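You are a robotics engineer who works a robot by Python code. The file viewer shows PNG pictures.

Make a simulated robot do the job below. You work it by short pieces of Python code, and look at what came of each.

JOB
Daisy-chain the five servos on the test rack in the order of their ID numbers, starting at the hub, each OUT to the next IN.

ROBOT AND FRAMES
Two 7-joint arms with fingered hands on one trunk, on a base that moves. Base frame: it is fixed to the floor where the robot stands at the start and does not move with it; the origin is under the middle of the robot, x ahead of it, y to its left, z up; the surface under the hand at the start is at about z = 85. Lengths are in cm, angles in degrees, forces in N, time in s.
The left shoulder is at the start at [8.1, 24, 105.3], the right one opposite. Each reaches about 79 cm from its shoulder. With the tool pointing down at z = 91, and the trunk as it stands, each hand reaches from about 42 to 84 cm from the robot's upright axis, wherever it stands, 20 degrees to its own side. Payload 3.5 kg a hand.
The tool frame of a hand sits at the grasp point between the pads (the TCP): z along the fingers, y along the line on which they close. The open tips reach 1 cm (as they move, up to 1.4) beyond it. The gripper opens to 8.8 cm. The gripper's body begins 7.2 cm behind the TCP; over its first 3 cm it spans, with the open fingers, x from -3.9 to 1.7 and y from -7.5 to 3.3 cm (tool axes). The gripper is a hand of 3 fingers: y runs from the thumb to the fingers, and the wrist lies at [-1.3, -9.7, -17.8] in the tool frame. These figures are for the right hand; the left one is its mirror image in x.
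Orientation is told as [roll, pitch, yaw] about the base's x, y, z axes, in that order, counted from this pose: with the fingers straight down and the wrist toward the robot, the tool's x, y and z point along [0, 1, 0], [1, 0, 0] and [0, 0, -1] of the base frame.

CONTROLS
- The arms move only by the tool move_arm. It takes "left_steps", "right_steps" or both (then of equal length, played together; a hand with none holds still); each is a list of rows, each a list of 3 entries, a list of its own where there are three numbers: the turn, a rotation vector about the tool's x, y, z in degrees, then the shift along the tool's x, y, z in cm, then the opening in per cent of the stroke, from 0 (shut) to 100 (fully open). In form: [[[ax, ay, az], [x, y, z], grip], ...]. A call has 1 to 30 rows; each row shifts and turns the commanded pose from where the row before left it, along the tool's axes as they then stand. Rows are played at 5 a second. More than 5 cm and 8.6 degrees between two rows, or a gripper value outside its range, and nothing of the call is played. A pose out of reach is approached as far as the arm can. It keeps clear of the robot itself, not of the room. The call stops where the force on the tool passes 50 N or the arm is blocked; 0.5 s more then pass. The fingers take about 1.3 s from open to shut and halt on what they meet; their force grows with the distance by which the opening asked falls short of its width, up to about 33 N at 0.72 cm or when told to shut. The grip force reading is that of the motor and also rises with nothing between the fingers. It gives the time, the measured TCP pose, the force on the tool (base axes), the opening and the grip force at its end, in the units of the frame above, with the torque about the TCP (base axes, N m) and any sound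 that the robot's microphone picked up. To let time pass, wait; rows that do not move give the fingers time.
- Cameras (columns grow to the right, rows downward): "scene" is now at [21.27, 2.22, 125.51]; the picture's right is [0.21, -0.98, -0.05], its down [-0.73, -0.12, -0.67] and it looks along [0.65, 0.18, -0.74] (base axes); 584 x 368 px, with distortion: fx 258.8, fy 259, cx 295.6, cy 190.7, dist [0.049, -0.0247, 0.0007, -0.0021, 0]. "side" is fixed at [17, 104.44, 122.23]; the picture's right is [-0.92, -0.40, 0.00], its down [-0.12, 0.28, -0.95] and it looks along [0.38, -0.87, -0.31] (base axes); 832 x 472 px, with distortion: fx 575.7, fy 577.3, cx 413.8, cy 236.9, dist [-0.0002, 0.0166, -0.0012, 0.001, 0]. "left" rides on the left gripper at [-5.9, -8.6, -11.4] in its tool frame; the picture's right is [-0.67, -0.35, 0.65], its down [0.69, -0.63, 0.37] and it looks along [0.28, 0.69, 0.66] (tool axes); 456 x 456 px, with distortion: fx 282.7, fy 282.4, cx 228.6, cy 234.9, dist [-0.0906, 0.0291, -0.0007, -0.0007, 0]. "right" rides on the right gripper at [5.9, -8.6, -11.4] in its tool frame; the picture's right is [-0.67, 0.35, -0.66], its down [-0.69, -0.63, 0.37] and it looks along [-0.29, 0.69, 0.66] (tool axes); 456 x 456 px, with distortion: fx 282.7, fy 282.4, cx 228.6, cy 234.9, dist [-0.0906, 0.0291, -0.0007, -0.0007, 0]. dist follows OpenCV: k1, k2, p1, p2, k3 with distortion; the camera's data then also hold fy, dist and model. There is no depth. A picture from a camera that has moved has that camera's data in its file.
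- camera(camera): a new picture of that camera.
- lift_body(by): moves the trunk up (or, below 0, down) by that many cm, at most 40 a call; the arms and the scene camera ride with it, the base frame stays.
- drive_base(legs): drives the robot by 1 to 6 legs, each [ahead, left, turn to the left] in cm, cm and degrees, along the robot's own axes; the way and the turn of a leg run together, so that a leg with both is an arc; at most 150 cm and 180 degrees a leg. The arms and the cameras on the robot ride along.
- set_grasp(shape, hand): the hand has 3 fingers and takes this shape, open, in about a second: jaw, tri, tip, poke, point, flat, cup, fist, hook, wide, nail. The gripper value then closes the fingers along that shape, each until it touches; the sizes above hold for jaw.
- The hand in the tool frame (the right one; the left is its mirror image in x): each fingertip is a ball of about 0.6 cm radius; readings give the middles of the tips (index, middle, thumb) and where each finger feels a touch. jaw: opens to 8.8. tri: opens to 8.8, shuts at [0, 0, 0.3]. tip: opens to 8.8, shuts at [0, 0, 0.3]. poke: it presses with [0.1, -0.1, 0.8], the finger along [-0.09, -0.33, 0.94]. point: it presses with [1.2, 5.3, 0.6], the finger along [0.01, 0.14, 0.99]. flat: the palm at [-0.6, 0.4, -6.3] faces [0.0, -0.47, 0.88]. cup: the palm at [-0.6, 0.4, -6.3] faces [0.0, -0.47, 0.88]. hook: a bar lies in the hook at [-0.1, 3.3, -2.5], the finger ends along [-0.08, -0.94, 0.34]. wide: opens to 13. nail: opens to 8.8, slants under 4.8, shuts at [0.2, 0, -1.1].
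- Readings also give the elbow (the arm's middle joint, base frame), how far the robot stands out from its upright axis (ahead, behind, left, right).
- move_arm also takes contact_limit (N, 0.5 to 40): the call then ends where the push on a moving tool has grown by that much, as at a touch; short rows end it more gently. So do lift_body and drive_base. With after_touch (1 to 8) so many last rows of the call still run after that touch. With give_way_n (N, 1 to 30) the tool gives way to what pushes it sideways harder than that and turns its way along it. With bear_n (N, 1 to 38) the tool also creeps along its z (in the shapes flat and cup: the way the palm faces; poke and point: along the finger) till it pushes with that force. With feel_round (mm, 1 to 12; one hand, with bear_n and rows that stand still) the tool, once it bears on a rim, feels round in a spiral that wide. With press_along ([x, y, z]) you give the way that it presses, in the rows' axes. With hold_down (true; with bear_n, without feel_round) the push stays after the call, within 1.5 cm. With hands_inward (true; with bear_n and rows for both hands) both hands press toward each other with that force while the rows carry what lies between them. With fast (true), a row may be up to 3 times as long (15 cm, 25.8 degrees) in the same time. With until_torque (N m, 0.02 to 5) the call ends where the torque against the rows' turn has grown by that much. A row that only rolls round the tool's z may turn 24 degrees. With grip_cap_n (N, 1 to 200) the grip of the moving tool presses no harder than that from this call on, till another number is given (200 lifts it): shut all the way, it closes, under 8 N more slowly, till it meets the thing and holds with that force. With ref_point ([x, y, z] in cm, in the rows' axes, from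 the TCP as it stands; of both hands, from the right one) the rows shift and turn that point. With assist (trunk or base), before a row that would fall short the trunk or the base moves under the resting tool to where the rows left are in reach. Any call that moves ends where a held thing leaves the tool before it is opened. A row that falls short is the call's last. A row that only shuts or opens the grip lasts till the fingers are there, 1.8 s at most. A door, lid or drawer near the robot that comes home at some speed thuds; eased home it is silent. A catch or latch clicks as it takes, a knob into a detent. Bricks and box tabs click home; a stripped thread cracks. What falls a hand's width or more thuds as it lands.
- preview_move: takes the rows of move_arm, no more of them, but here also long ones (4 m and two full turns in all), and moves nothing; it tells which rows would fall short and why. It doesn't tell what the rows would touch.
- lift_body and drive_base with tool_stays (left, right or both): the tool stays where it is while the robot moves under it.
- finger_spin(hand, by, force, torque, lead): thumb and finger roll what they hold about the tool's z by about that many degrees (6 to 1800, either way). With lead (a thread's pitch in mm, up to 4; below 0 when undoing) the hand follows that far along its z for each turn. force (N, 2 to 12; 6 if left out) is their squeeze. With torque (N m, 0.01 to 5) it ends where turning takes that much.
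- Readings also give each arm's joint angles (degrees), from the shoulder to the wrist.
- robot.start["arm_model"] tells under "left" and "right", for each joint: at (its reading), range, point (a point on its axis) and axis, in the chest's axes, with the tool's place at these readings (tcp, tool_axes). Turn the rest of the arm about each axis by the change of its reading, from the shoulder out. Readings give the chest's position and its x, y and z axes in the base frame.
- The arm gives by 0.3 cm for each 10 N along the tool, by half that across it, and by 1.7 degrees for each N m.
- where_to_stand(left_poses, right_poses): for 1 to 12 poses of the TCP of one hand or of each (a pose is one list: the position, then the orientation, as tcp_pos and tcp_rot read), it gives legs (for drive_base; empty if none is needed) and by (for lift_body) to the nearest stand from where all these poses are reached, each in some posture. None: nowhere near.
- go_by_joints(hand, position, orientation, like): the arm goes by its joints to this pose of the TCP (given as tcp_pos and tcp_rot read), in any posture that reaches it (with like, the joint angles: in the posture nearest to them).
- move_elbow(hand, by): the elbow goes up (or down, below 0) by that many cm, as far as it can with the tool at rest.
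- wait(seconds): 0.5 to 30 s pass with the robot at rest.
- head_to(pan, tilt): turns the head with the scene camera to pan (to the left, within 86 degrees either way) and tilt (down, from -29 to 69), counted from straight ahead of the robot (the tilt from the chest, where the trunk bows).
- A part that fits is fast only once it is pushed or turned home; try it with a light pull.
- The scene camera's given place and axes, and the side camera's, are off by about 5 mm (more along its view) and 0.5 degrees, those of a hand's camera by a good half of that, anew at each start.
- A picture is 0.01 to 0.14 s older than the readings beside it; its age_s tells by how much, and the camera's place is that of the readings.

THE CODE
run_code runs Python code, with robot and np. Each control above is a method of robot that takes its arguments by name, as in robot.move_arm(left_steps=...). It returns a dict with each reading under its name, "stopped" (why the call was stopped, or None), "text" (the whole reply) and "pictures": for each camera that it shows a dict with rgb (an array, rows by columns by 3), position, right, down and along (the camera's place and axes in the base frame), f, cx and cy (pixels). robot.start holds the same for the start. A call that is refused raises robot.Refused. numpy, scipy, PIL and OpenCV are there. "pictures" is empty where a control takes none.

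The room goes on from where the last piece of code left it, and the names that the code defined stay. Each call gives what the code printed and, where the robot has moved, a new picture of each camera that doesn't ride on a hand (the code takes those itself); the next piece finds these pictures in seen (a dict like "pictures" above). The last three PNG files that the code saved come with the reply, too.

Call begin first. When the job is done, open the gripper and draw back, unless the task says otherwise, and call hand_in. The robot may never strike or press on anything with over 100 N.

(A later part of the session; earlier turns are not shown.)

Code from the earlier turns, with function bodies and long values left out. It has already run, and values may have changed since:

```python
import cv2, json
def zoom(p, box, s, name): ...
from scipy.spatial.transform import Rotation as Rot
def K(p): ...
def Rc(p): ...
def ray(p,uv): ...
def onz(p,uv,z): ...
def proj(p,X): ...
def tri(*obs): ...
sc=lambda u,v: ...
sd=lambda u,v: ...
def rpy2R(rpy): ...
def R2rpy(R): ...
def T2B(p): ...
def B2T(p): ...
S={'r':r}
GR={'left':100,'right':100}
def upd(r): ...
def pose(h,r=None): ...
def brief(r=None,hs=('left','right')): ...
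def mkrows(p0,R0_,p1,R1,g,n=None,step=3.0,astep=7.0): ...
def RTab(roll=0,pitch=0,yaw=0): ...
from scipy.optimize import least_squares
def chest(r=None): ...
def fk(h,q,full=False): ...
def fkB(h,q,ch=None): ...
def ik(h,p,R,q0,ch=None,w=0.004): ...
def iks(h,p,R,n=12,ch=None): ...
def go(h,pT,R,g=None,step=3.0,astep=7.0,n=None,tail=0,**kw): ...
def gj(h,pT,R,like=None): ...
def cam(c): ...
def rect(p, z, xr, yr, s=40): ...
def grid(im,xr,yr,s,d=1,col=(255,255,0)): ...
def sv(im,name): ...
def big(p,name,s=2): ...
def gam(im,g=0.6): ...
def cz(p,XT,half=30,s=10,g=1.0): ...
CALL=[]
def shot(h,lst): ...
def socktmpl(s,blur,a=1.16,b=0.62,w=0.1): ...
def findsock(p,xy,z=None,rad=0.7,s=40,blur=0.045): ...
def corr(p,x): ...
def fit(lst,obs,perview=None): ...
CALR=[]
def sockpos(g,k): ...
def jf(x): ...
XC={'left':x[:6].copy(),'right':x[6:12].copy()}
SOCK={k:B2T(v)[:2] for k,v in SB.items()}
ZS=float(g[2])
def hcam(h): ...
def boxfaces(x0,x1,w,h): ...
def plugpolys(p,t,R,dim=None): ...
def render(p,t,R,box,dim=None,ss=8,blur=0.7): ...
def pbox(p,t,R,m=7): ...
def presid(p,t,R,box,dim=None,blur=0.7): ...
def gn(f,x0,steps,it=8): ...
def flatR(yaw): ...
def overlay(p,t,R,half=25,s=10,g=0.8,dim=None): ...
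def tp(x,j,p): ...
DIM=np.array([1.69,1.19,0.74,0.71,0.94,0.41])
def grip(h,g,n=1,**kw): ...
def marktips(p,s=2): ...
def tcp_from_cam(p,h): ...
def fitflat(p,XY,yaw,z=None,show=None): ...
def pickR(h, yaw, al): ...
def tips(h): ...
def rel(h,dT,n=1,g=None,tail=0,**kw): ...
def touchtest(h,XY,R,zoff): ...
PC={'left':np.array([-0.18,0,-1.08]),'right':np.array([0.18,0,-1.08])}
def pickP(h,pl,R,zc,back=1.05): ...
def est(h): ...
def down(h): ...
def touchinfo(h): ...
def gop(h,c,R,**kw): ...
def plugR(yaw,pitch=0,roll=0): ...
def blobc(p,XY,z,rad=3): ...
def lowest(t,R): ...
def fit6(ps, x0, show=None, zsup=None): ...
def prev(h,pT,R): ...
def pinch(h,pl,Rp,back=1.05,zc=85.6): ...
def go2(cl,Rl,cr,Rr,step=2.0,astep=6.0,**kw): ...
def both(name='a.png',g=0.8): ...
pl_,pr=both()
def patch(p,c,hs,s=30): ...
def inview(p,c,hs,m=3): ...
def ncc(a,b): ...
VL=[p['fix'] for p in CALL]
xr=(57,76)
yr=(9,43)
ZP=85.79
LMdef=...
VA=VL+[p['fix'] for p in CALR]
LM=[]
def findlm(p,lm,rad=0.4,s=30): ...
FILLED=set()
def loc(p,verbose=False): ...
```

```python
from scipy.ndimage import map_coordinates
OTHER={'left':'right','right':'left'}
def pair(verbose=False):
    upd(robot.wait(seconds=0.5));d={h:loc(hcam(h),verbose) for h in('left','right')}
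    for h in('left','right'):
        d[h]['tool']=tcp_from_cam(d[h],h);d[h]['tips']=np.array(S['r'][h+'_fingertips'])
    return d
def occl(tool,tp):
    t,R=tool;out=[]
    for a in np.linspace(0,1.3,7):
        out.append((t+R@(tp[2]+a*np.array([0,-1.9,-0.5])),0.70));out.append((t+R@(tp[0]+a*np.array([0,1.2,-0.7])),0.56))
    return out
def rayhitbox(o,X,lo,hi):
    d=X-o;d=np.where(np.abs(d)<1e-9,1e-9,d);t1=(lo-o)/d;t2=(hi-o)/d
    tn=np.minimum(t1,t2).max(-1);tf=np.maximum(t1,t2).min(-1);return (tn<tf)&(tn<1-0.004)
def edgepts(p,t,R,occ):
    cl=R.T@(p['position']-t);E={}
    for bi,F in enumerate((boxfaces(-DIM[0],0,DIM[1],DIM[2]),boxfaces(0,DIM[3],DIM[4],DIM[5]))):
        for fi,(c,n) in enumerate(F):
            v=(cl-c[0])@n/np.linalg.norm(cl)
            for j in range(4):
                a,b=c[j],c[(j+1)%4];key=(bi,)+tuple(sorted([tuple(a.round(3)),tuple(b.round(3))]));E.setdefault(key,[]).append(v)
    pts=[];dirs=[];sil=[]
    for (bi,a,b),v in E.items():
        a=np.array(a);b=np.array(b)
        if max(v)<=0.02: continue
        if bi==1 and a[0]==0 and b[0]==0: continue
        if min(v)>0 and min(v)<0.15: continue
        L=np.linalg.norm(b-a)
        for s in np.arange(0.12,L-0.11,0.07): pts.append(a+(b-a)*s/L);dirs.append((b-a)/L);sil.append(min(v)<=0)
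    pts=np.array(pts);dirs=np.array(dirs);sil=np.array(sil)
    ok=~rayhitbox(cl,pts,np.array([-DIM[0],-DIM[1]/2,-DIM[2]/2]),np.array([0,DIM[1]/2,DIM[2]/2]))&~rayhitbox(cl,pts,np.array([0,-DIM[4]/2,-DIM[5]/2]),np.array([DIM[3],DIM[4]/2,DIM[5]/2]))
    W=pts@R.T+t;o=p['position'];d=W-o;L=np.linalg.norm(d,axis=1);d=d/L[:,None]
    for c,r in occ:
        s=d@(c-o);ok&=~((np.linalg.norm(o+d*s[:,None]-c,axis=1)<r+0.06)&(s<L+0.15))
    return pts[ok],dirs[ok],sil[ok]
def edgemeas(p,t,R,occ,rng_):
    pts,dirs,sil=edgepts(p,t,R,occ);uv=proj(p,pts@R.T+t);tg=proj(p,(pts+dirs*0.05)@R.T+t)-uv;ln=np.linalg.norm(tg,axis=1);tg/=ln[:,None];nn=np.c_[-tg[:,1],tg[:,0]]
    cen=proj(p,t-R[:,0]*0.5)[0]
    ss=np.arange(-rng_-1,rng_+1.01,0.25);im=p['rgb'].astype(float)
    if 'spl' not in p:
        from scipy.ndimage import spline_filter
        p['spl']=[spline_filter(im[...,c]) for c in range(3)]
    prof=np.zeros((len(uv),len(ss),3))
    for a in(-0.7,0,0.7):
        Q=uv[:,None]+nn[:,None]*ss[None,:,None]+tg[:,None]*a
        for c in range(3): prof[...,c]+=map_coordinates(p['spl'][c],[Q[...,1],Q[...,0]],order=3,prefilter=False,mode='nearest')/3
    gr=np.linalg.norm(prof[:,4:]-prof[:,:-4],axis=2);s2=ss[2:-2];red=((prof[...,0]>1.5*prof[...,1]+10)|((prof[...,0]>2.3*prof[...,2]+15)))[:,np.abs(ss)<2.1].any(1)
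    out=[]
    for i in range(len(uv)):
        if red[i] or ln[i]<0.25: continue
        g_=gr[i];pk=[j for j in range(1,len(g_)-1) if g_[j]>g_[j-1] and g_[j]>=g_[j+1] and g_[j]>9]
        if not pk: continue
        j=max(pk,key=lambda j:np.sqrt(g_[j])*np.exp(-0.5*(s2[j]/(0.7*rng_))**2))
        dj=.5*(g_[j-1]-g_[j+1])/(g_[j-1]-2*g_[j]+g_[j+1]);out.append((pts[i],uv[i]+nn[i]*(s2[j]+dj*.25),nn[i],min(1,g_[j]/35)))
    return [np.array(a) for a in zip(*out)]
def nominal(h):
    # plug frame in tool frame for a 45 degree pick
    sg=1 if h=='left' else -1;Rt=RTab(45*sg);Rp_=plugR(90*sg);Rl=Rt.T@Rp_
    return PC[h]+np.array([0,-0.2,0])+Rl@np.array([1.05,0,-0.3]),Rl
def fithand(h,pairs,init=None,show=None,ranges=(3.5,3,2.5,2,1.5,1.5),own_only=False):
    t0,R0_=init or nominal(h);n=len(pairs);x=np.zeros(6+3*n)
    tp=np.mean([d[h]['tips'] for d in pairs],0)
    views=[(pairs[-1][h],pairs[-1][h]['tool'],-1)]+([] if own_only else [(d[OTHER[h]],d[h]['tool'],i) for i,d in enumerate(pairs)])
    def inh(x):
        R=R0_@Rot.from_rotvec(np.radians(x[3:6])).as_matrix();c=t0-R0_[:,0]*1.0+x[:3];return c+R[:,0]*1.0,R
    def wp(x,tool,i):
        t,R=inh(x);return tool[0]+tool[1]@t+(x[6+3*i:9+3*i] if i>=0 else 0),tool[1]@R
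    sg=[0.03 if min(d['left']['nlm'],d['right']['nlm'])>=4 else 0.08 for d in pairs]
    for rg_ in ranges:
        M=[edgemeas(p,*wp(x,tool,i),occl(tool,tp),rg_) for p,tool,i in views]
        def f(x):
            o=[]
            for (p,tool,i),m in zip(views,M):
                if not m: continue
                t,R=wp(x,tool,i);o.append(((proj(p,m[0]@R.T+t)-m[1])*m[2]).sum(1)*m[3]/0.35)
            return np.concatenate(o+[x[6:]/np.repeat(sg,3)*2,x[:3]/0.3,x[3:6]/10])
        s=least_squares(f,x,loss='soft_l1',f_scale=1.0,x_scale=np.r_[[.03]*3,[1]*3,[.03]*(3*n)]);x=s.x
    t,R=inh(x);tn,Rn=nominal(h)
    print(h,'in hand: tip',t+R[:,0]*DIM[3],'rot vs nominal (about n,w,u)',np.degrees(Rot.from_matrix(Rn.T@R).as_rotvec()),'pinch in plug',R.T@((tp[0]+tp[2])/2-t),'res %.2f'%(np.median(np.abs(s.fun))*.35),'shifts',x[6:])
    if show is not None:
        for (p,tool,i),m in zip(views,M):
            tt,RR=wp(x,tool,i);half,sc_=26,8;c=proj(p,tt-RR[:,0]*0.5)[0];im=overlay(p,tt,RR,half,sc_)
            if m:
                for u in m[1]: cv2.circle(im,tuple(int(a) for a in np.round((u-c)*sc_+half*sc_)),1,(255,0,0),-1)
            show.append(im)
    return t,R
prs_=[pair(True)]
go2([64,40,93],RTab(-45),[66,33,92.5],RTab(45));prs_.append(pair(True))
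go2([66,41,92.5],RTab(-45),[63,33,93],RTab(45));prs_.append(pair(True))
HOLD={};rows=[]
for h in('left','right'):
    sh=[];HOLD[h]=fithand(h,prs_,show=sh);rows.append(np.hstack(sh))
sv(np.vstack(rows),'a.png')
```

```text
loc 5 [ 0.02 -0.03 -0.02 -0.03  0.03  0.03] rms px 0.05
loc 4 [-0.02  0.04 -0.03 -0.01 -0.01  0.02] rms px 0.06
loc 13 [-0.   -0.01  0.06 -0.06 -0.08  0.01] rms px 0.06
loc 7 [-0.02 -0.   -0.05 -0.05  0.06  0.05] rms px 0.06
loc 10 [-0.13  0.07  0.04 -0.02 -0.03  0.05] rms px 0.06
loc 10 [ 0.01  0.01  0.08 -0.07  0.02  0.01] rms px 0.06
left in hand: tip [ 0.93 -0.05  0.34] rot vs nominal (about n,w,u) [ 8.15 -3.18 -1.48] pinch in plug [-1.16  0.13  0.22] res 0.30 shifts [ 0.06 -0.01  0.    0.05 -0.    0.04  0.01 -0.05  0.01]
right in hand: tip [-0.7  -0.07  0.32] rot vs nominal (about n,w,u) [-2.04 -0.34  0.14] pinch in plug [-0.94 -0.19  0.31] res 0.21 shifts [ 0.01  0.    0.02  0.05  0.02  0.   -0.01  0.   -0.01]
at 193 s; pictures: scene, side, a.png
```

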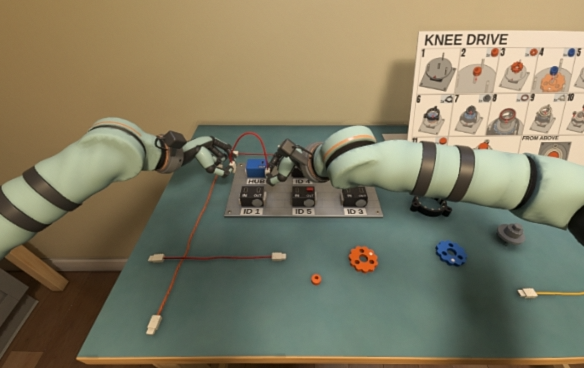

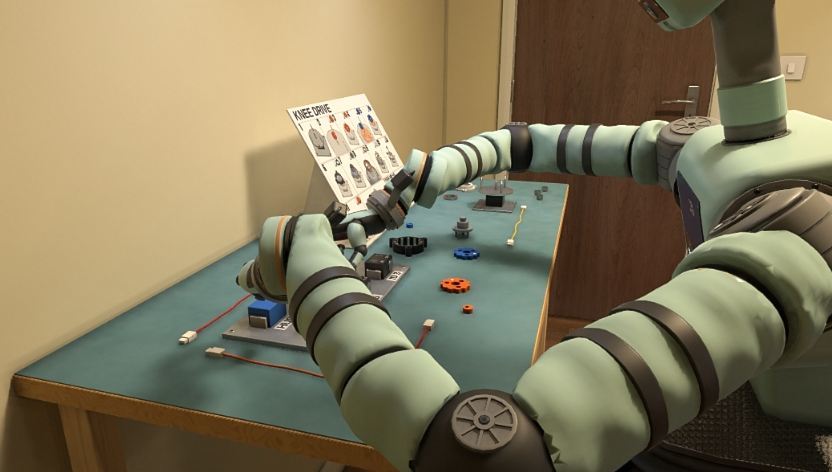

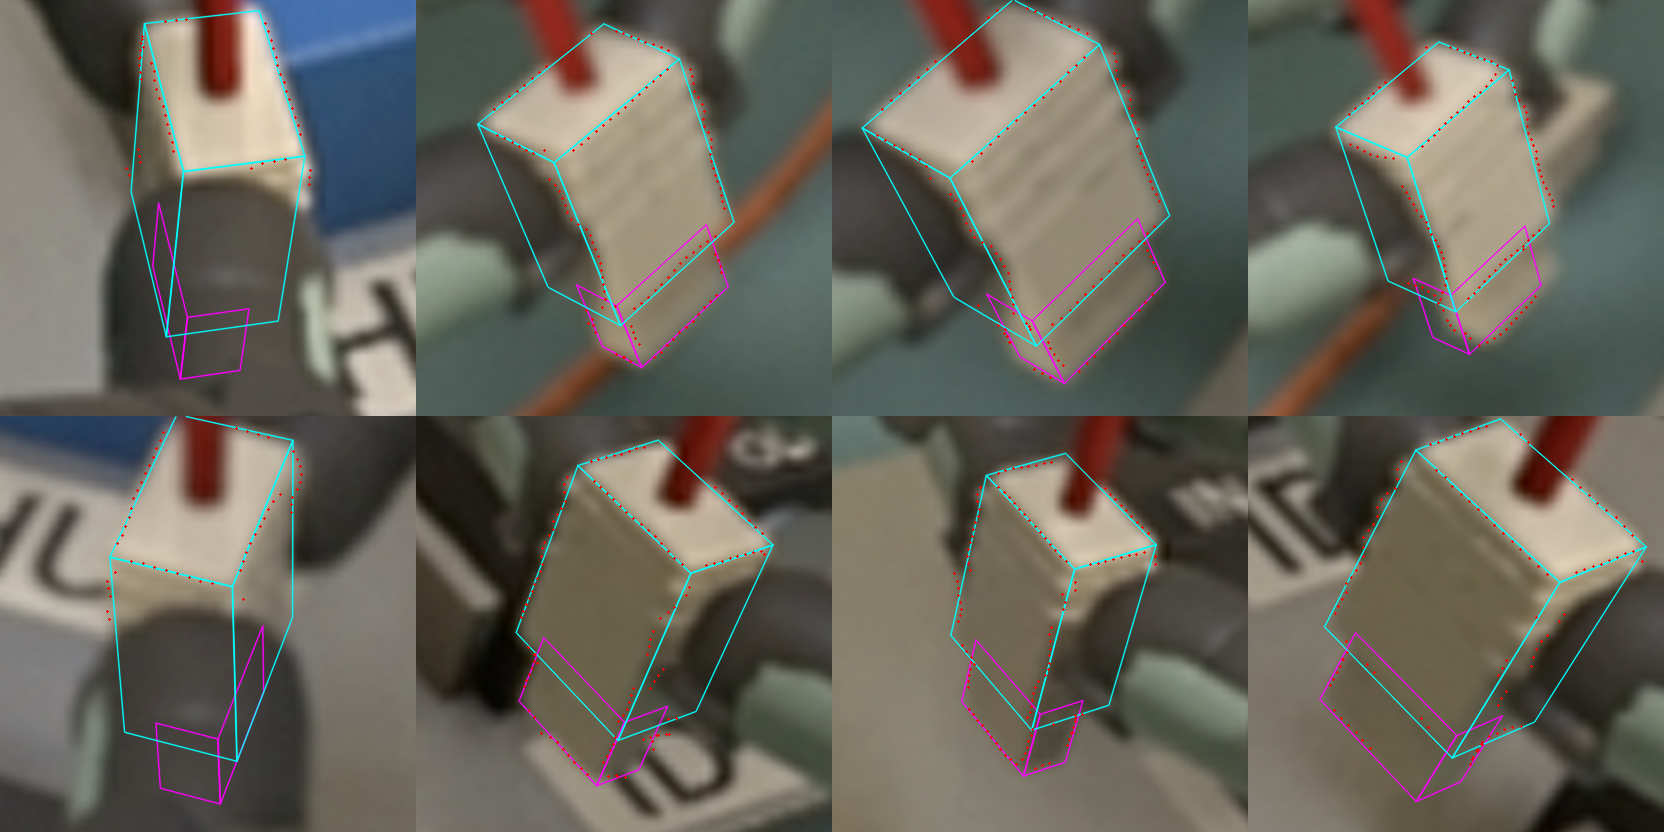

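```python
def plugdes(h):
    sg=1 if h=='left' else -1;return RTab(-45*sg)@nominal(h)[1]
def tooldes(h,k,dz,off=(0,0)):
    t,R=HOLD[h];Rd=plugdes(h)@R.T;tip=t+R[:,0]*DIM[3]
    return T2B([SOCK[k][0]+off[0],SOCK[k][1]+off[1],ZS+dz])-Rd@tip,Rd
def state(h,k,p=None,verbose=True):
    if p is None: upd(robot.wait(seconds=0.5));p=loc(hcam(h))
    tc,Rc_=tcp_from_cam(p,h);t,R=HOLD[h];tip=B2T(tc+Rc_@(t+R[:,0]*DIM[3]))-[SOCK[k][0],SOCK[k][1],ZS]
    rot=B2T(np.degrees(Rot.from_matrix(Rc_@R@plugdes(h).T).as_rotvec()))
    if verbose: print(' ',h,k,'tip off',np.round(tip,3).tolist(),'rot',rot,'nlm',p['nlm'],'F',B2T(S['r'][h+'_force']))
    return tip,rot,p,(tc,Rc_)
def servo(h,k,dz,tol=0.025,it=5,off=(0,0)):
    for i in range(it):
        tip,rot,p,(tc,Rc_)=state(h,k)
        if np.abs(tip[:2]-off).max()<tol and abs(tip[2]-dz)<0.1 and np.abs(rot).max()<0.8: return p
        if i==it-1: break
        td,Rd=tooldes(h,k,dz,off);rows=mkrows(tc,Rc_,td,Rd,GR[h],step=1.0,astep=4)
        r=upd(robot.move_arm(**{h+'_steps':rows}))
        if r['stopped']: print(r['stopped']);break
    return p
def look(h,k,name='a.png',d=None):
    d=d or pair();t,R=HOLD[h];tool=d[h]['tool'];ims=[]
    for p in (d[OTHER[h]],d[h]):
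        tt,RR=tool[0]+tool[1]@t,tool[1]@R;half,s=40,7;im=overlay(p,tt,RR,half,s,g=0.65);c=proj(p,tt-RR[:,0]*0.5)[0]
        sq=np.array([T2B([SOCK[k][0]+a*.53,SOCK[k][1]+b*.26,ZS]) for a,b in((1,1),(1,-1),(-1,-1),(-1,1))])
        cv2.polylines(im,[np.round(((proj(p,sq)-c)*s+half*s)*16).astype(np.int32)],True,(0,255,0),1,cv2.LINE_AA,4)
        ims+=[im]
        if p is not d[h]: ims.append(cz(p,B2T(tt-RR[:,0]*0.5),half,s,0.65))
    sv(np.hstack(ims),name);return d
def pinchat(h,k,dz):
    td,Rd=tooldes(h,k,dz);return B2T(td+Rd@PC[h]),Rd
cr,Rr=pinchat('right','H_o',1.5);Rl=tooldes('left','1_i',1)[1]
go2([70,43,92.5],Rl,cr,Rr);p=servo('right','H_o',0.35);d=look('right','H_o');brief()
sh=[];fithand('right',[d],init=HOLD['right'],show=sh,ranges=(2,1.5,1.5));sv(np.hstack(sh),'b.png')
```

```text
right H_o tip off [0.14, -0.025, 1.398] rot [-0.17  0.17  0.15] nlm 3 F [ 0.13  0.99 -0.2 ]
  right H_o tip off [0.064, -0.029, 0.35] rot [-0.22 -0.35  0.14] nlm 3 F [-0.23 -0.98  0.4 ]
  right H_o tip off [0.025, 0.078, 0.388] rot [ 0.29  0.21 -0.32] nlm 4 F [0.41 0.05 0.7 ]
  right H_o tip off [0.012, -0.056, 0.303] rot [-0.21 -0.17  0.2 ] nlm 3 F [-0.08  0.92 -0.3 ]
  right H_o tip off [-0.013, 0.049, 0.341] rot [ 0.25 -0.19 -0.3 ] nlm 4 F [ 0.02 -0.61  0.1 ]
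left T [70.24 42.35 91.64] rpyT [-47.9   1.5   8.3] F [ 0.1  -0.82  0.7 ] op 0.52 gf 10.0 q [ 65  58 -37  91  84 -54  80] elb [35.1  70.37 97.59]
right T [71.65 35.99 89.81] rpyT [45.5  0.  -2.3] F [-0.03 -0.2   0.7 ] op 0.51 gf 9.0 q [ 96  32 -75  71  70 -39 103] elb [ 43.41   0.02 104.33]
  > left_touch: [[-0.54, 0.42, -1.05], -, [-0.42, -0.79, -1.01]]
  > right_touch: [[0.17, 0.43, -1.03], -, [0.16, -0.8, -0.9]]
right in hand: tip [-0.65 -0.13  0.26] rot vs nominal (about n,w,u) [-1.51  0.54  1.02] pinch in plug [-0.81 -0.12  0.27] res 0.15 shifts [ 0.02  0.13 -0.02]
at 200 s; pictures: scene, side, a.png, b.png
```

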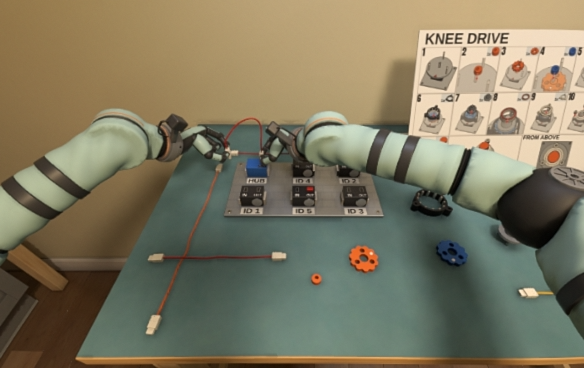

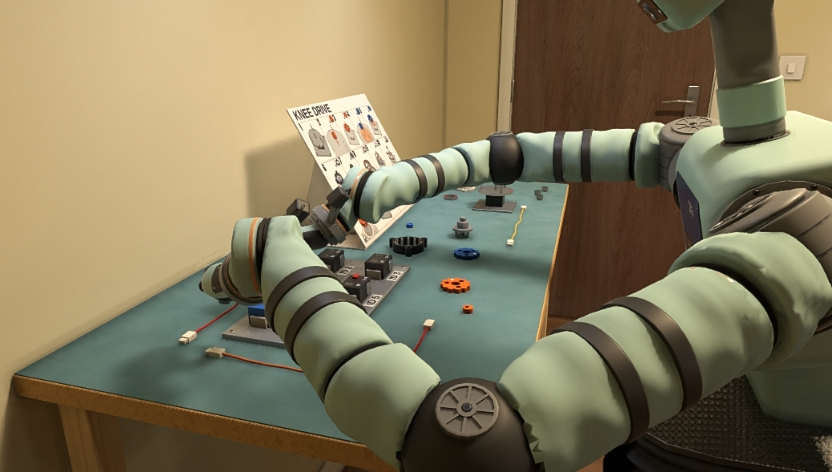

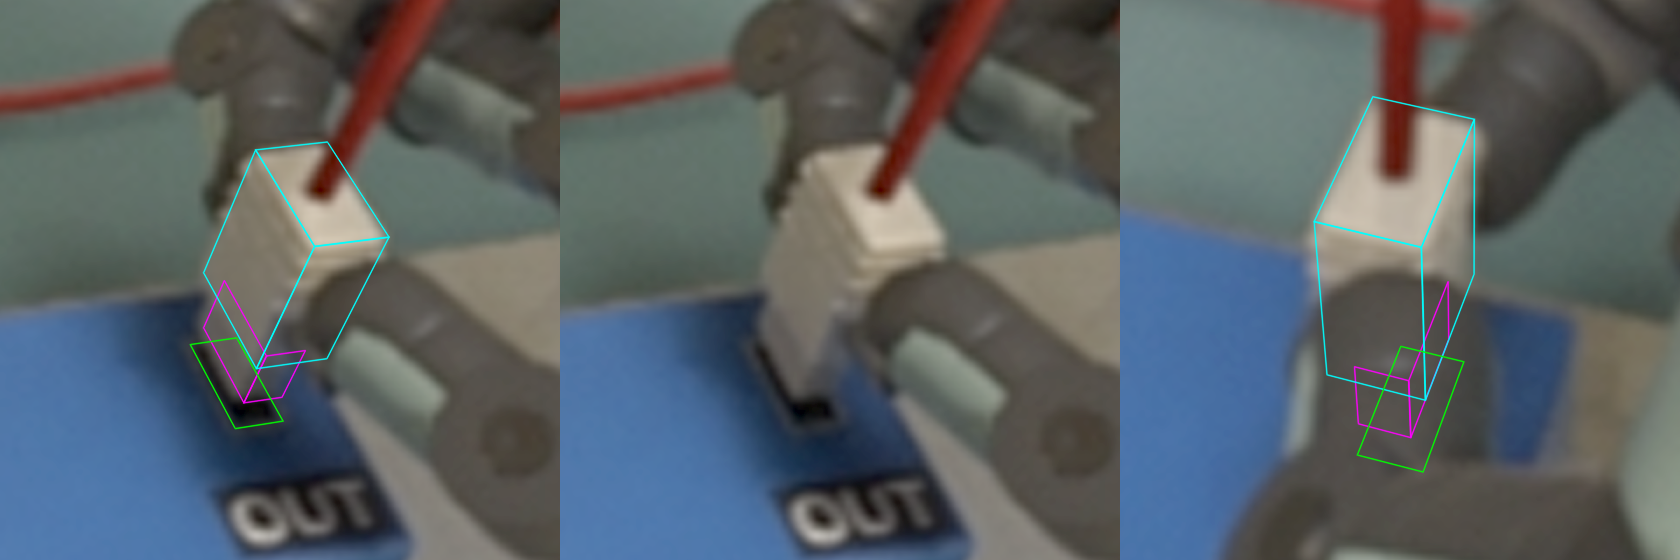

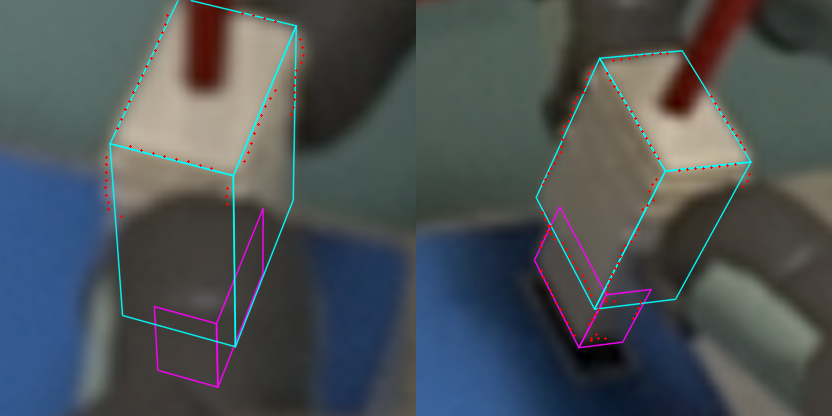

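```python
def wfit(h,k,d,show=None,ranges=(2.5,2,1.5,1.5),verbose=True):
    t,R=HOLD[h];tool=d[h]['tool'];t0=tool[0]+tool[1]@t;R0_=tool[1]@R;occ=occl(tool,d[h]['tips']);views=[d[h],d[OTHER[h]]];x=np.zeros(9)
    sg=0.03 if d[h]['nlm']>=6 else 0.06
    def wp(x,i):
        R=R0_@Rot.from_rotvec(np.radians(x[3:6])).as_matrix();return t0-R0_[:,0]+x[:3]+R[:,0]+(x[6:9] if i==0 else 0),R
    for rg_ in ranges:
        M=[edgemeas(p,*wp(x,i),occ,rg_) if inview(p,B2T(t0),(1,1),8) else [] for i,p in enumerate(views)]
        def f(x):
            o=[((proj(p,m[0]@wp(x,i)[1].T+wp(x,i)[0])-m[1])*m[2]).sum(1)*m[3]/0.35 for i,(p,m) in enumerate(zip(views,M)) if m]
            return np.concatenate(o+[x[6:]/sg*2,(x[:3]+x[6:])/0.05*2,x[3:6]/1.5*2])
        x=least_squares(f,x,loss='soft_l1',x_scale=[.03]*3+[1]*3+[.03]*3).x
    tt,RR=wp(x,1);tip=B2T(tt+RR[:,0]*DIM[3])-[SOCK[k][0],SOCK[k][1],ZS];rot=B2T(np.degrees(Rot.from_matrix(RR@plugdes(h).T).as_rotvec()))
    if verbose: print('  wfit tip',np.round(tip,3).tolist(),'rot',rot,'nlm',d[h]['nlm'],d[OTHER[h]]['nlm'],'x',x,'npts',[len(m[0]) if m else 0 for m in M])
    if show is not None:
        for i,p in enumerate(views):
            tt,RR=wp(x,i);half,s=34,7;im=overlay(p,tt,RR,half,s,g=0.65);c=proj(p,tt-RR[:,0]*0.5)[0]
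            sq=np.array([T2B([SOCK[k][0]+a*.53,SOCK[k][1]+b*.26,ZS]) for a,b in((1,1),(1,-1),(-1,-1),(-1,1))])
            cv2.polylines(im,[np.round(((proj(p,sq)-c)*s+half*s)*16).astype(np.int32)],True,(0,255,0),1,cv2.LINE_AA,4);show.append(im)
        show.append(cz(p,B2T(tt-RR[:,0]*0.5),half,s,0.65))
    return tip,rot
def trim(h,k,dz=0.25,tol=0.035,it=6,name='a.png'):
    for i in range(it):
        d=pair();sh=[];tip,rot=wfit(h,k,d,sh)
        if np.abs(tip[:2]).max()<tol or i==it-1: break
        e=np.array([0,0,dz])-tip;e=np.where(np.abs(e)>0.2,e*0.85,e*0.6);rel(h,e,n=1)
    sv(np.hstack(sh),name);return tip,rot,d
wfit('right','H_o',d)
tip,rot,d=trim('right','H_o')
```

```text
wfit tip [0.007, 0.128, 0.337] rot [ 1.14 -1.15 -0.83] nlm 4 3 x [-0.02  0.05 -0.    0.52  0.89  0.96 -0.01 -0.06  0.  ] npts [57, 127]
  wfit tip [0.0, 0.129, 0.341] rot [ 1.1  -1.12 -0.58] nlm 4 3 x [-0.02  0.05  0.    0.28  0.85  0.92 -0.   -0.06  0.  ] npts [57, 133]
  wfit tip [-0.028, 0.045, 0.268] rot [ 1.32 -1.01 -1.41] nlm 4 3 x [-0.    0.04 -0.01  1.06  1.17  0.85 -0.02 -0.04  0.01] npts [57, 133]
  wfit tip [-0.037, 0.046, 0.273] rot [ 1.24 -0.92 -1.08] nlm 4 3 x [-0.01  0.04 -0.01  0.73  1.09  0.75 -0.01 -0.04  0.01] npts [58, 132]
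  wfit tip [0.038, -0.061, 0.304] rot [ 1.25 -1.04 -0.84] nlm 3 3 x [-0.02  0.05 -0.01  0.5   1.1   0.94 -0.   -0.05  0.01] npts [57, 130]
  wfit tip [0.045, -0.099, 0.292] rot [ 0.55 -1.62  1.07] nlm 3 3 x [-0.03  0.03 -0.02 -1.41  0.39  1.52  0.   -0.07  0.01] npts [59, 127]
  wfit tip [0.009, -0.048, 0.231] rot [ 0.05 -1.89  1.81] nlm 4 3 x [-0.02  0.01 -0.03 -2.14 -0.17  1.77 -0.01 -0.07  0.02] npts [57, 129]
at 205 s; pictures: scene, side, a.png
```

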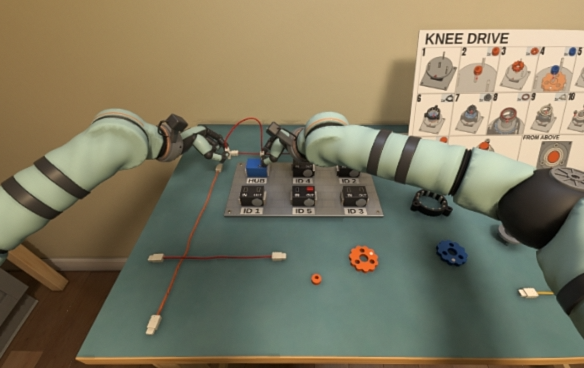

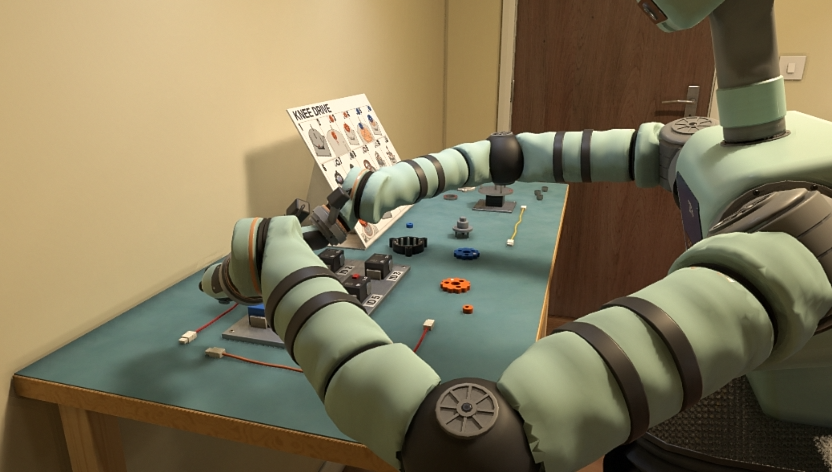

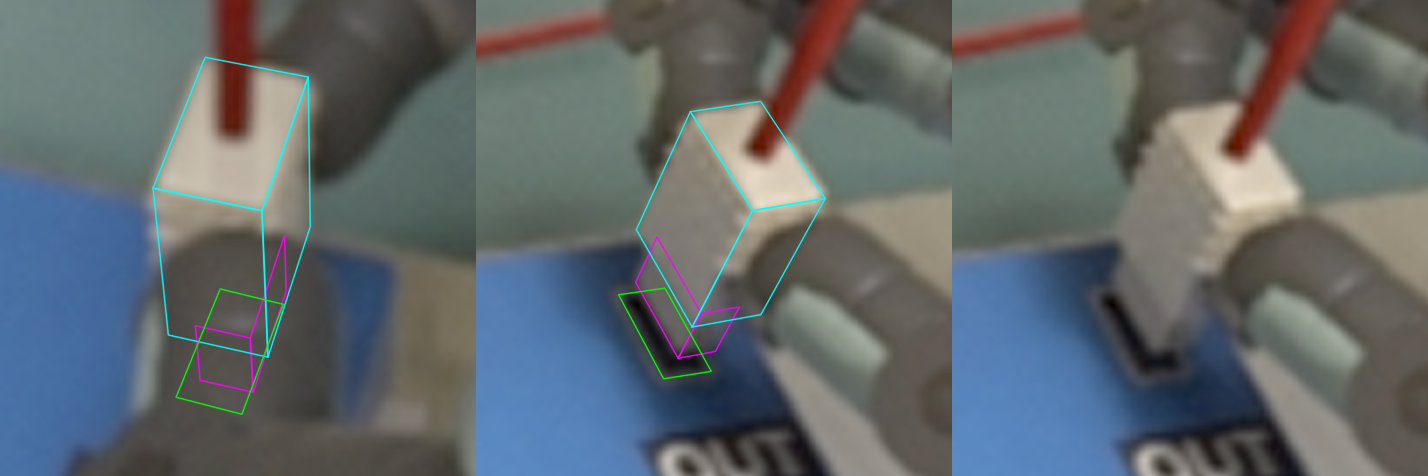

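```python
r=rel('right',[0,0.02,-0.7],n=10,contact_limit=3);print(r['stopped'],B2T(r['right_force']));touchinfo('right')
d=pair();sh=[];wfit('right','H_o',d,sh);sv(np.hstack(sh),'a.png');print(B2T(S['r']['right_force']))
```

```text
stopped in row 9 (right hand): the force on the tool changed by as much as was asked; the commanded pose now lies on the row's line, as far along as the tool got [ 0.98 -0.23  0.  ]
['right_touch: [[0.25, 0.46, -0.87], -, [0.11, -0.77, -0.86]]'] [[0.27, 0.83, -0.98], [-0.75, -0.16, -4.89], [0.21, -1.19, -1.21]] 0.51 12.7 [ 0.98 -0.23  0.  ]
  wfit tip [-0.078, -0.038, -0.1] rot [ 0.68 -1.02 -0.79] nlm 4 3 x [ 0.03  0.    0.03  0.42  0.59  0.87 -0.01 -0.04  0.01] npts [60, 134]
[ 1.01 -0.73  0.3 ]
at 208 s; pictures: scene, side, a.png
```

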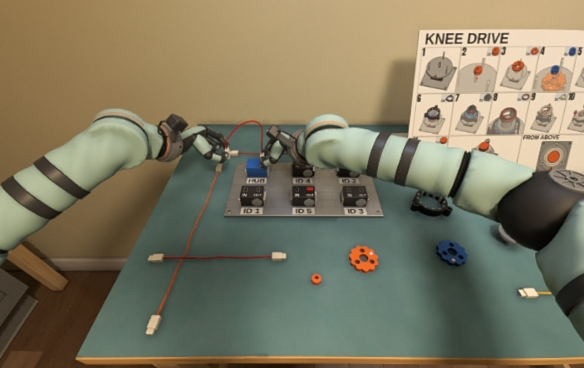

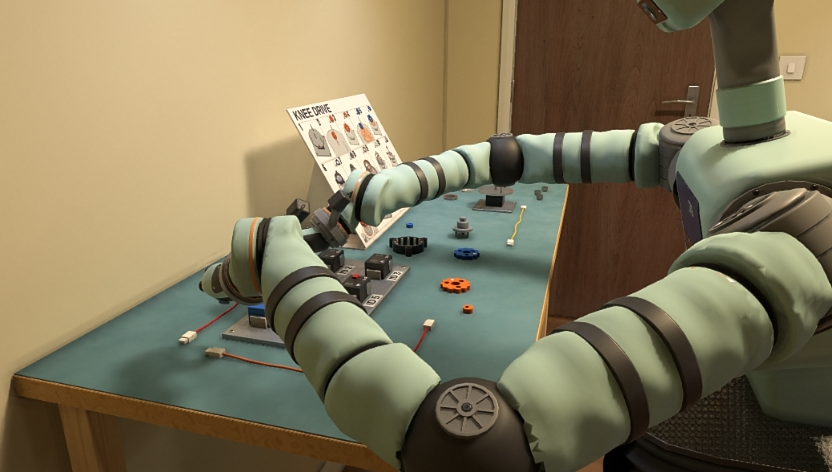

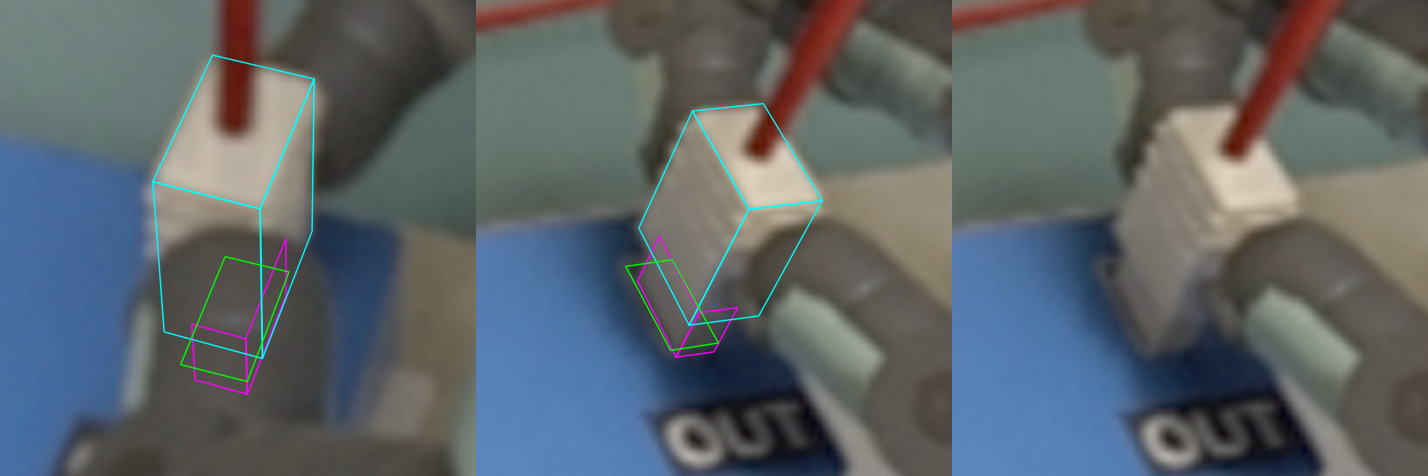

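```python
def press(h,F,n=8,**kw):
    r=upd(robot.move_arm(**{h+'_steps':[[[0,0,0],[0,0,0],float(GR[h])]]*n},bear_n=F,press_along=down(h),**kw))
    print('press',F,'F',B2T(r[h+'_force']),'gf',r[h+'_gripper_force'],r['stopped'],[l for l in r['text'].split('\n') if not l.startswith(('clock','left','right','trunk','robot x','stands','chest','head'))]);return r
rel('right',[0.05,0.02,0])
press('right',6)
d=pair();sh=[];wfit('right','H_o',d,sh);sv(np.hstack(sh),'a.png');touchinfo('right')
```

```text
press 6 F [-0.9  -0.69  5.4 ] gf 20.2 None []
  wfit tip [-0.065, 0.012, -0.166] rot [ 1.65 -1.19  0.84] nlm 4 3 x [-0.02  0.06  0.16 -1.21  1.4   1.08  0.01 -0.07 -0.  ] npts [58, 127]
['right_touch: [[0.15, 0.5, -0.87], -, [0.11, -0.72, -0.77]]'] [[0.34, 0.78, -0.93], [-0.68, -0.17, -4.93], [0.28, -1.14, -1.16]] 0.55 20.1 [-1.08 -1.37  5.2 ]
at 211 s; pictures: scene, side, a.png
```

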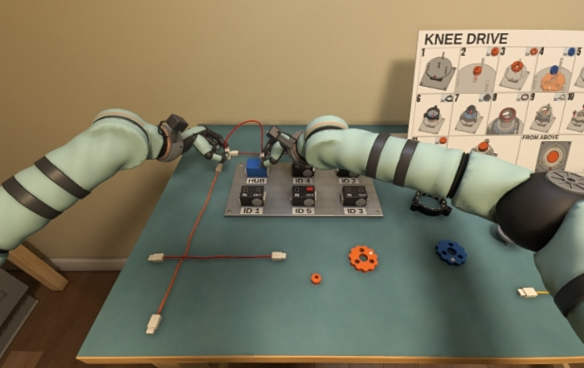

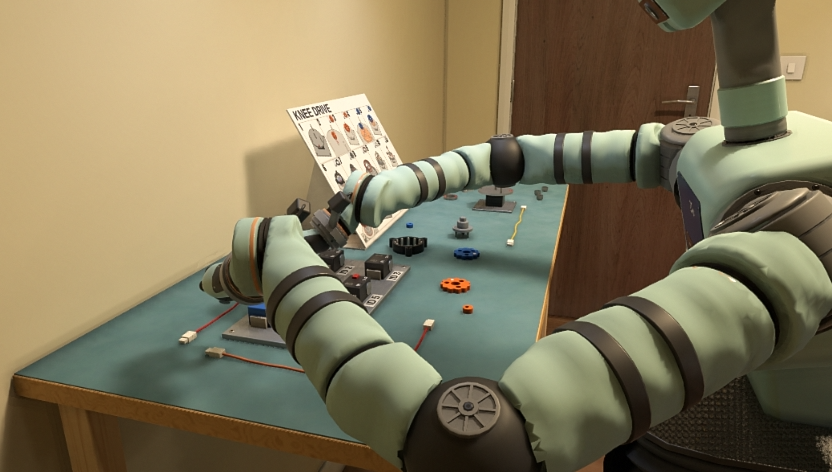

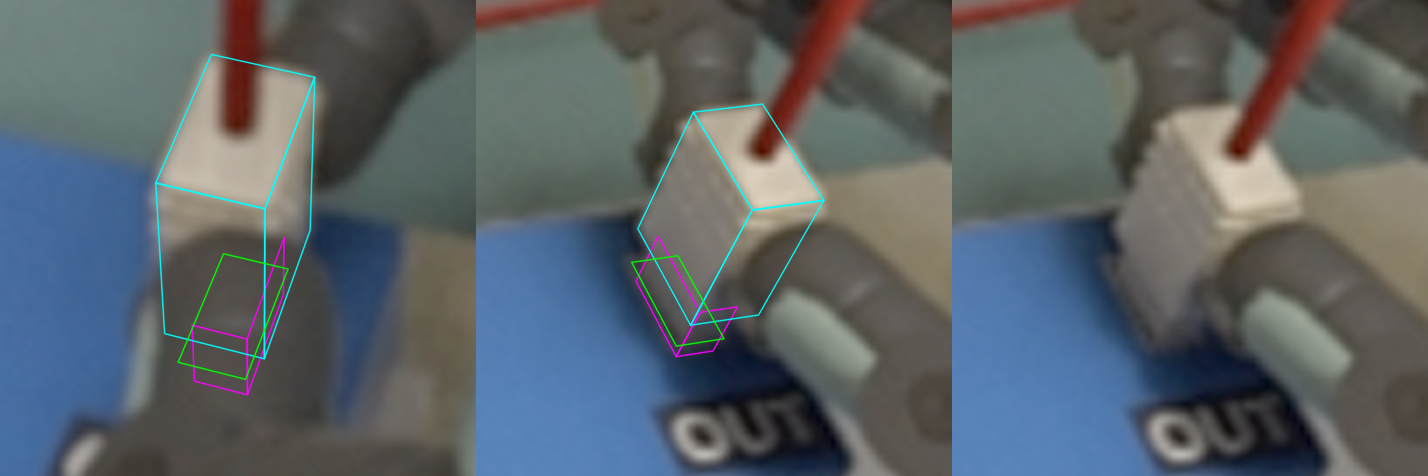

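```python
_edgepts=edgepts
def edgepts(p,t,R,occ):
    pts,dirs,sil=_edgepts(p,t,R,occ);W=pts@R.T+t;WT=B2T(W)
    near=np.min([np.abs(WT[:,:2]-xy).max(1) for xy in SOCK.values()],0)<1.2
    ok=~(near&(W[:,2]<ZS+0.1));return pts[ok],dirs[ok],sil[ok]
def refit(h,d,show=None):
    HOLD[h]=fithand(h,[d],init=HOLD[h],show=show,ranges=(3,2.5,2,1.5))
press('right',10,n=10)
d=pair();sh=[];wfit('right','H_o',d,sh,ranges=(4,3,2,1.5));sv(np.hstack(sh),'a.png');touchinfo('right');state('right','H_o',d['right']);
```

```text
press 10 F [0.61 0.02 9.2 ] gf 20.0 None []
  wfit tip [-0.073, 0.04, -0.372] rot [ 3.45 -0.61 -1.06] nlm 4 3 x [-0.02  0.08  0.2   0.72  3.17  0.31  0.01 -0.08 -0.01] npts [50, 107]
['right_touch: [[0.23, 0.5, -0.71], -, [0.11, -0.66, -0.76]]'] [[0.34, 0.78, -0.93], [-0.68, -0.17, -4.93], [0.28, -1.14, -1.16]] 0.55 20.1 [-0.24 -1.08 10.4 ]
  right H_o tip off [-0.071, -0.132, -0.579] rot [ 0.28 -0.29 -0.35] nlm 4 F [-0.24 -1.08 10.4 ]
at 214 s; pictures: scene, side, a.png
```

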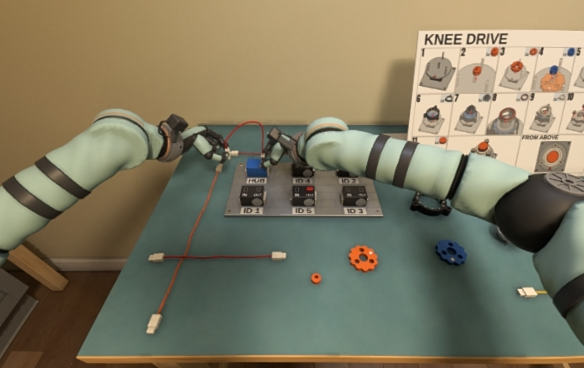

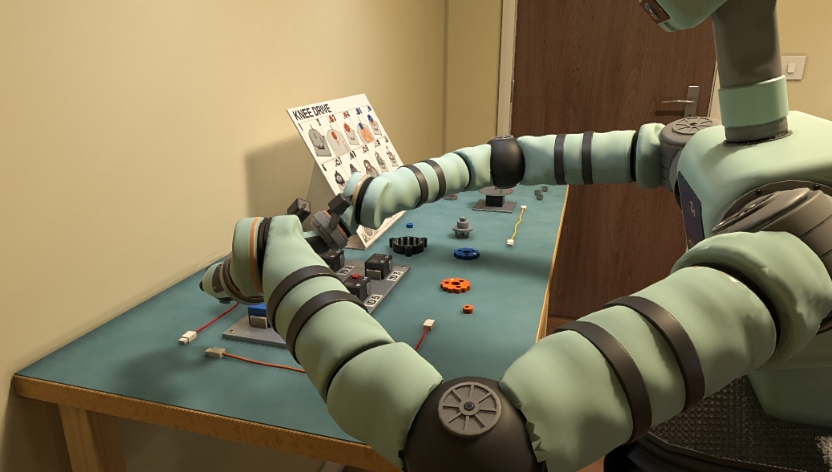

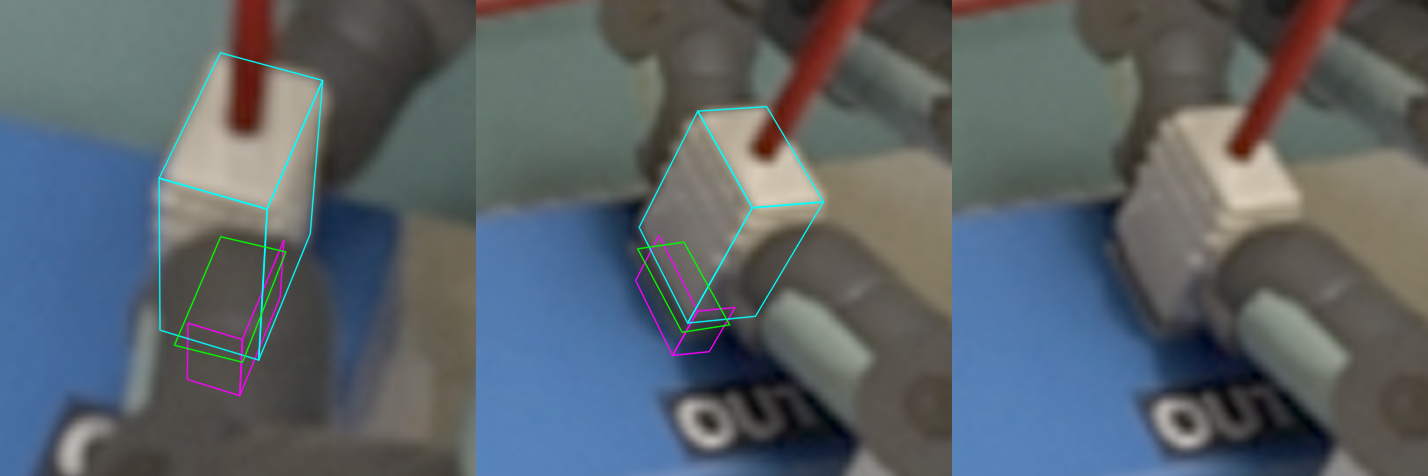

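```python
def wfit(h,k,d,show=None,ranges=(4,3,2,1.5,1.5),verbose=True,sp=0.05,sr=1.5,guess=(0,0,0)):
    t,R=HOLD[h];tool=d[h]['tool'];t0=tool[0]+tool[1]@t+T2B(guess);R0_=tool[1]@R;occ=occl(tool,d[h]['tips']);views=[d[h],d[OTHER[h]]];x=np.zeros(9)
    sg=0.03 if d[h]['nlm']>=6 else 0.06
    def wp(x,i):
        R=R0_@Rot.from_rotvec(np.radians(x[3:6])).as_matrix();return t0-R0_[:,0]+x[:3]+R[:,0]+(x[6:9] if i==0 else 0),R
    for rg_ in ranges:
        M=[edgemeas(p,*wp(x,i),occ,rg_) if inview(p,B2T(t0),(1,1),8) else [] for i,p in enumerate(views)]
        def f(x):
            o=[((proj(p,m[0]@wp(x,i)[1].T+wp(x,i)[0])-m[1])*m[2]).sum(1)*m[3]/0.35 for i,(p,m) in enumerate(zip(views,M)) if m]
            return np.concatenate(o+[x[6:]/sg*2,(x[:3]+x[6:])/sp*2,x[3:6]/sr*2])
        x=least_squares(f,x,loss='soft_l1',x_scale=[.03]*3+[1]*3+[.03]*3).x
    tt,RR=wp(x,1);tip=B2T(tt+RR[:,0]*DIM[3])-[SOCK[k][0],SOCK[k][1],ZS];rot=B2T(np.degrees(Rot.from_matrix(RR@plugdes(h).T).as_rotvec()))
    if verbose: print('  wfit tip',np.round(tip,3).tolist(),'rot',rot,'nlm',d[h]['nlm'],d[OTHER[h]]['nlm'],'x',x,'npts',[len(m[0]) if m else 0 for m in M])
    if show is not None:
        for i,p in enumerate(views):
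            tt,RR=wp(x,i);half,s=34,7;im=overlay(p,tt,RR,half,s,g=0.65);c=proj(p,tt-RR[:,0]*0.5)[0]
            sq=np.array([T2B([SOCK[k][0]+a*.53,SOCK[k][1]+b*.26,ZS]) for a,b in((1,1),(1,-1),(-1,-1),(-1,1))])
            cv2.polylines(im,[np.round(((proj(p,sq)-c)*s+half*s)*16).astype(np.int32)],True,(0,255,0),1,cv2.LINE_AA,4);show.append(im)
        show.append(cz(p,B2T(tt-RR[:,0]*0.5),half,s,0.65))
    return tip,rot
wfit('right','H_o',d,sp=0.3,sr=4,guess=(0,0.05,0.2))
rel('right',[0,0.06,0])
press('right',15,n=10)
d=pair();sh=[];wfit('right','H_o',d,sh,sp=0.3,sr=4,guess=(0,0.05,0.3));sv(np.hstack(sh),'a.png');touchinfo('right');state('right','H_o',d['right']);
```

```text
wfit tip [-0.148, 0.104, -0.286] rot [ 3.55 -0.33 -1.  ] nlm 4 3 x [-0.09  0.08  0.09  0.66  3.27  0.04 -0.   -0.17  0.  ] npts [53, 116]
press 15 F [ 3.07 -1.2  13.9 ] gf 20.3 None []
  wfit tip [-0.243, 0.19, -0.561] rot [ 2.07  1.62 -4.07] nlm 4 3 x [-0.12  0.12  0.16  3.74  1.8  -2.08 -0.03 -0.24  0.01] npts [73, 106]
['right_touch: [[0.05, 0.44, -0.68], -, [0.14, -0.69, -0.77]]'] [[0.27, 0.73, -1.01], [-0.68, -0.17, -4.93], [0.37, -1.12, -1.19]] 0.67 20.7 [ 3.05 -2.91 14.6 ]
  right H_o tip off [-0.078, -0.052, -1.026] rot [ 0.25 -0.47 -0.34] nlm 4 F [ 3.05 -2.91 14.6 ]
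at 217 s; pictures: scene, side, a.png
```

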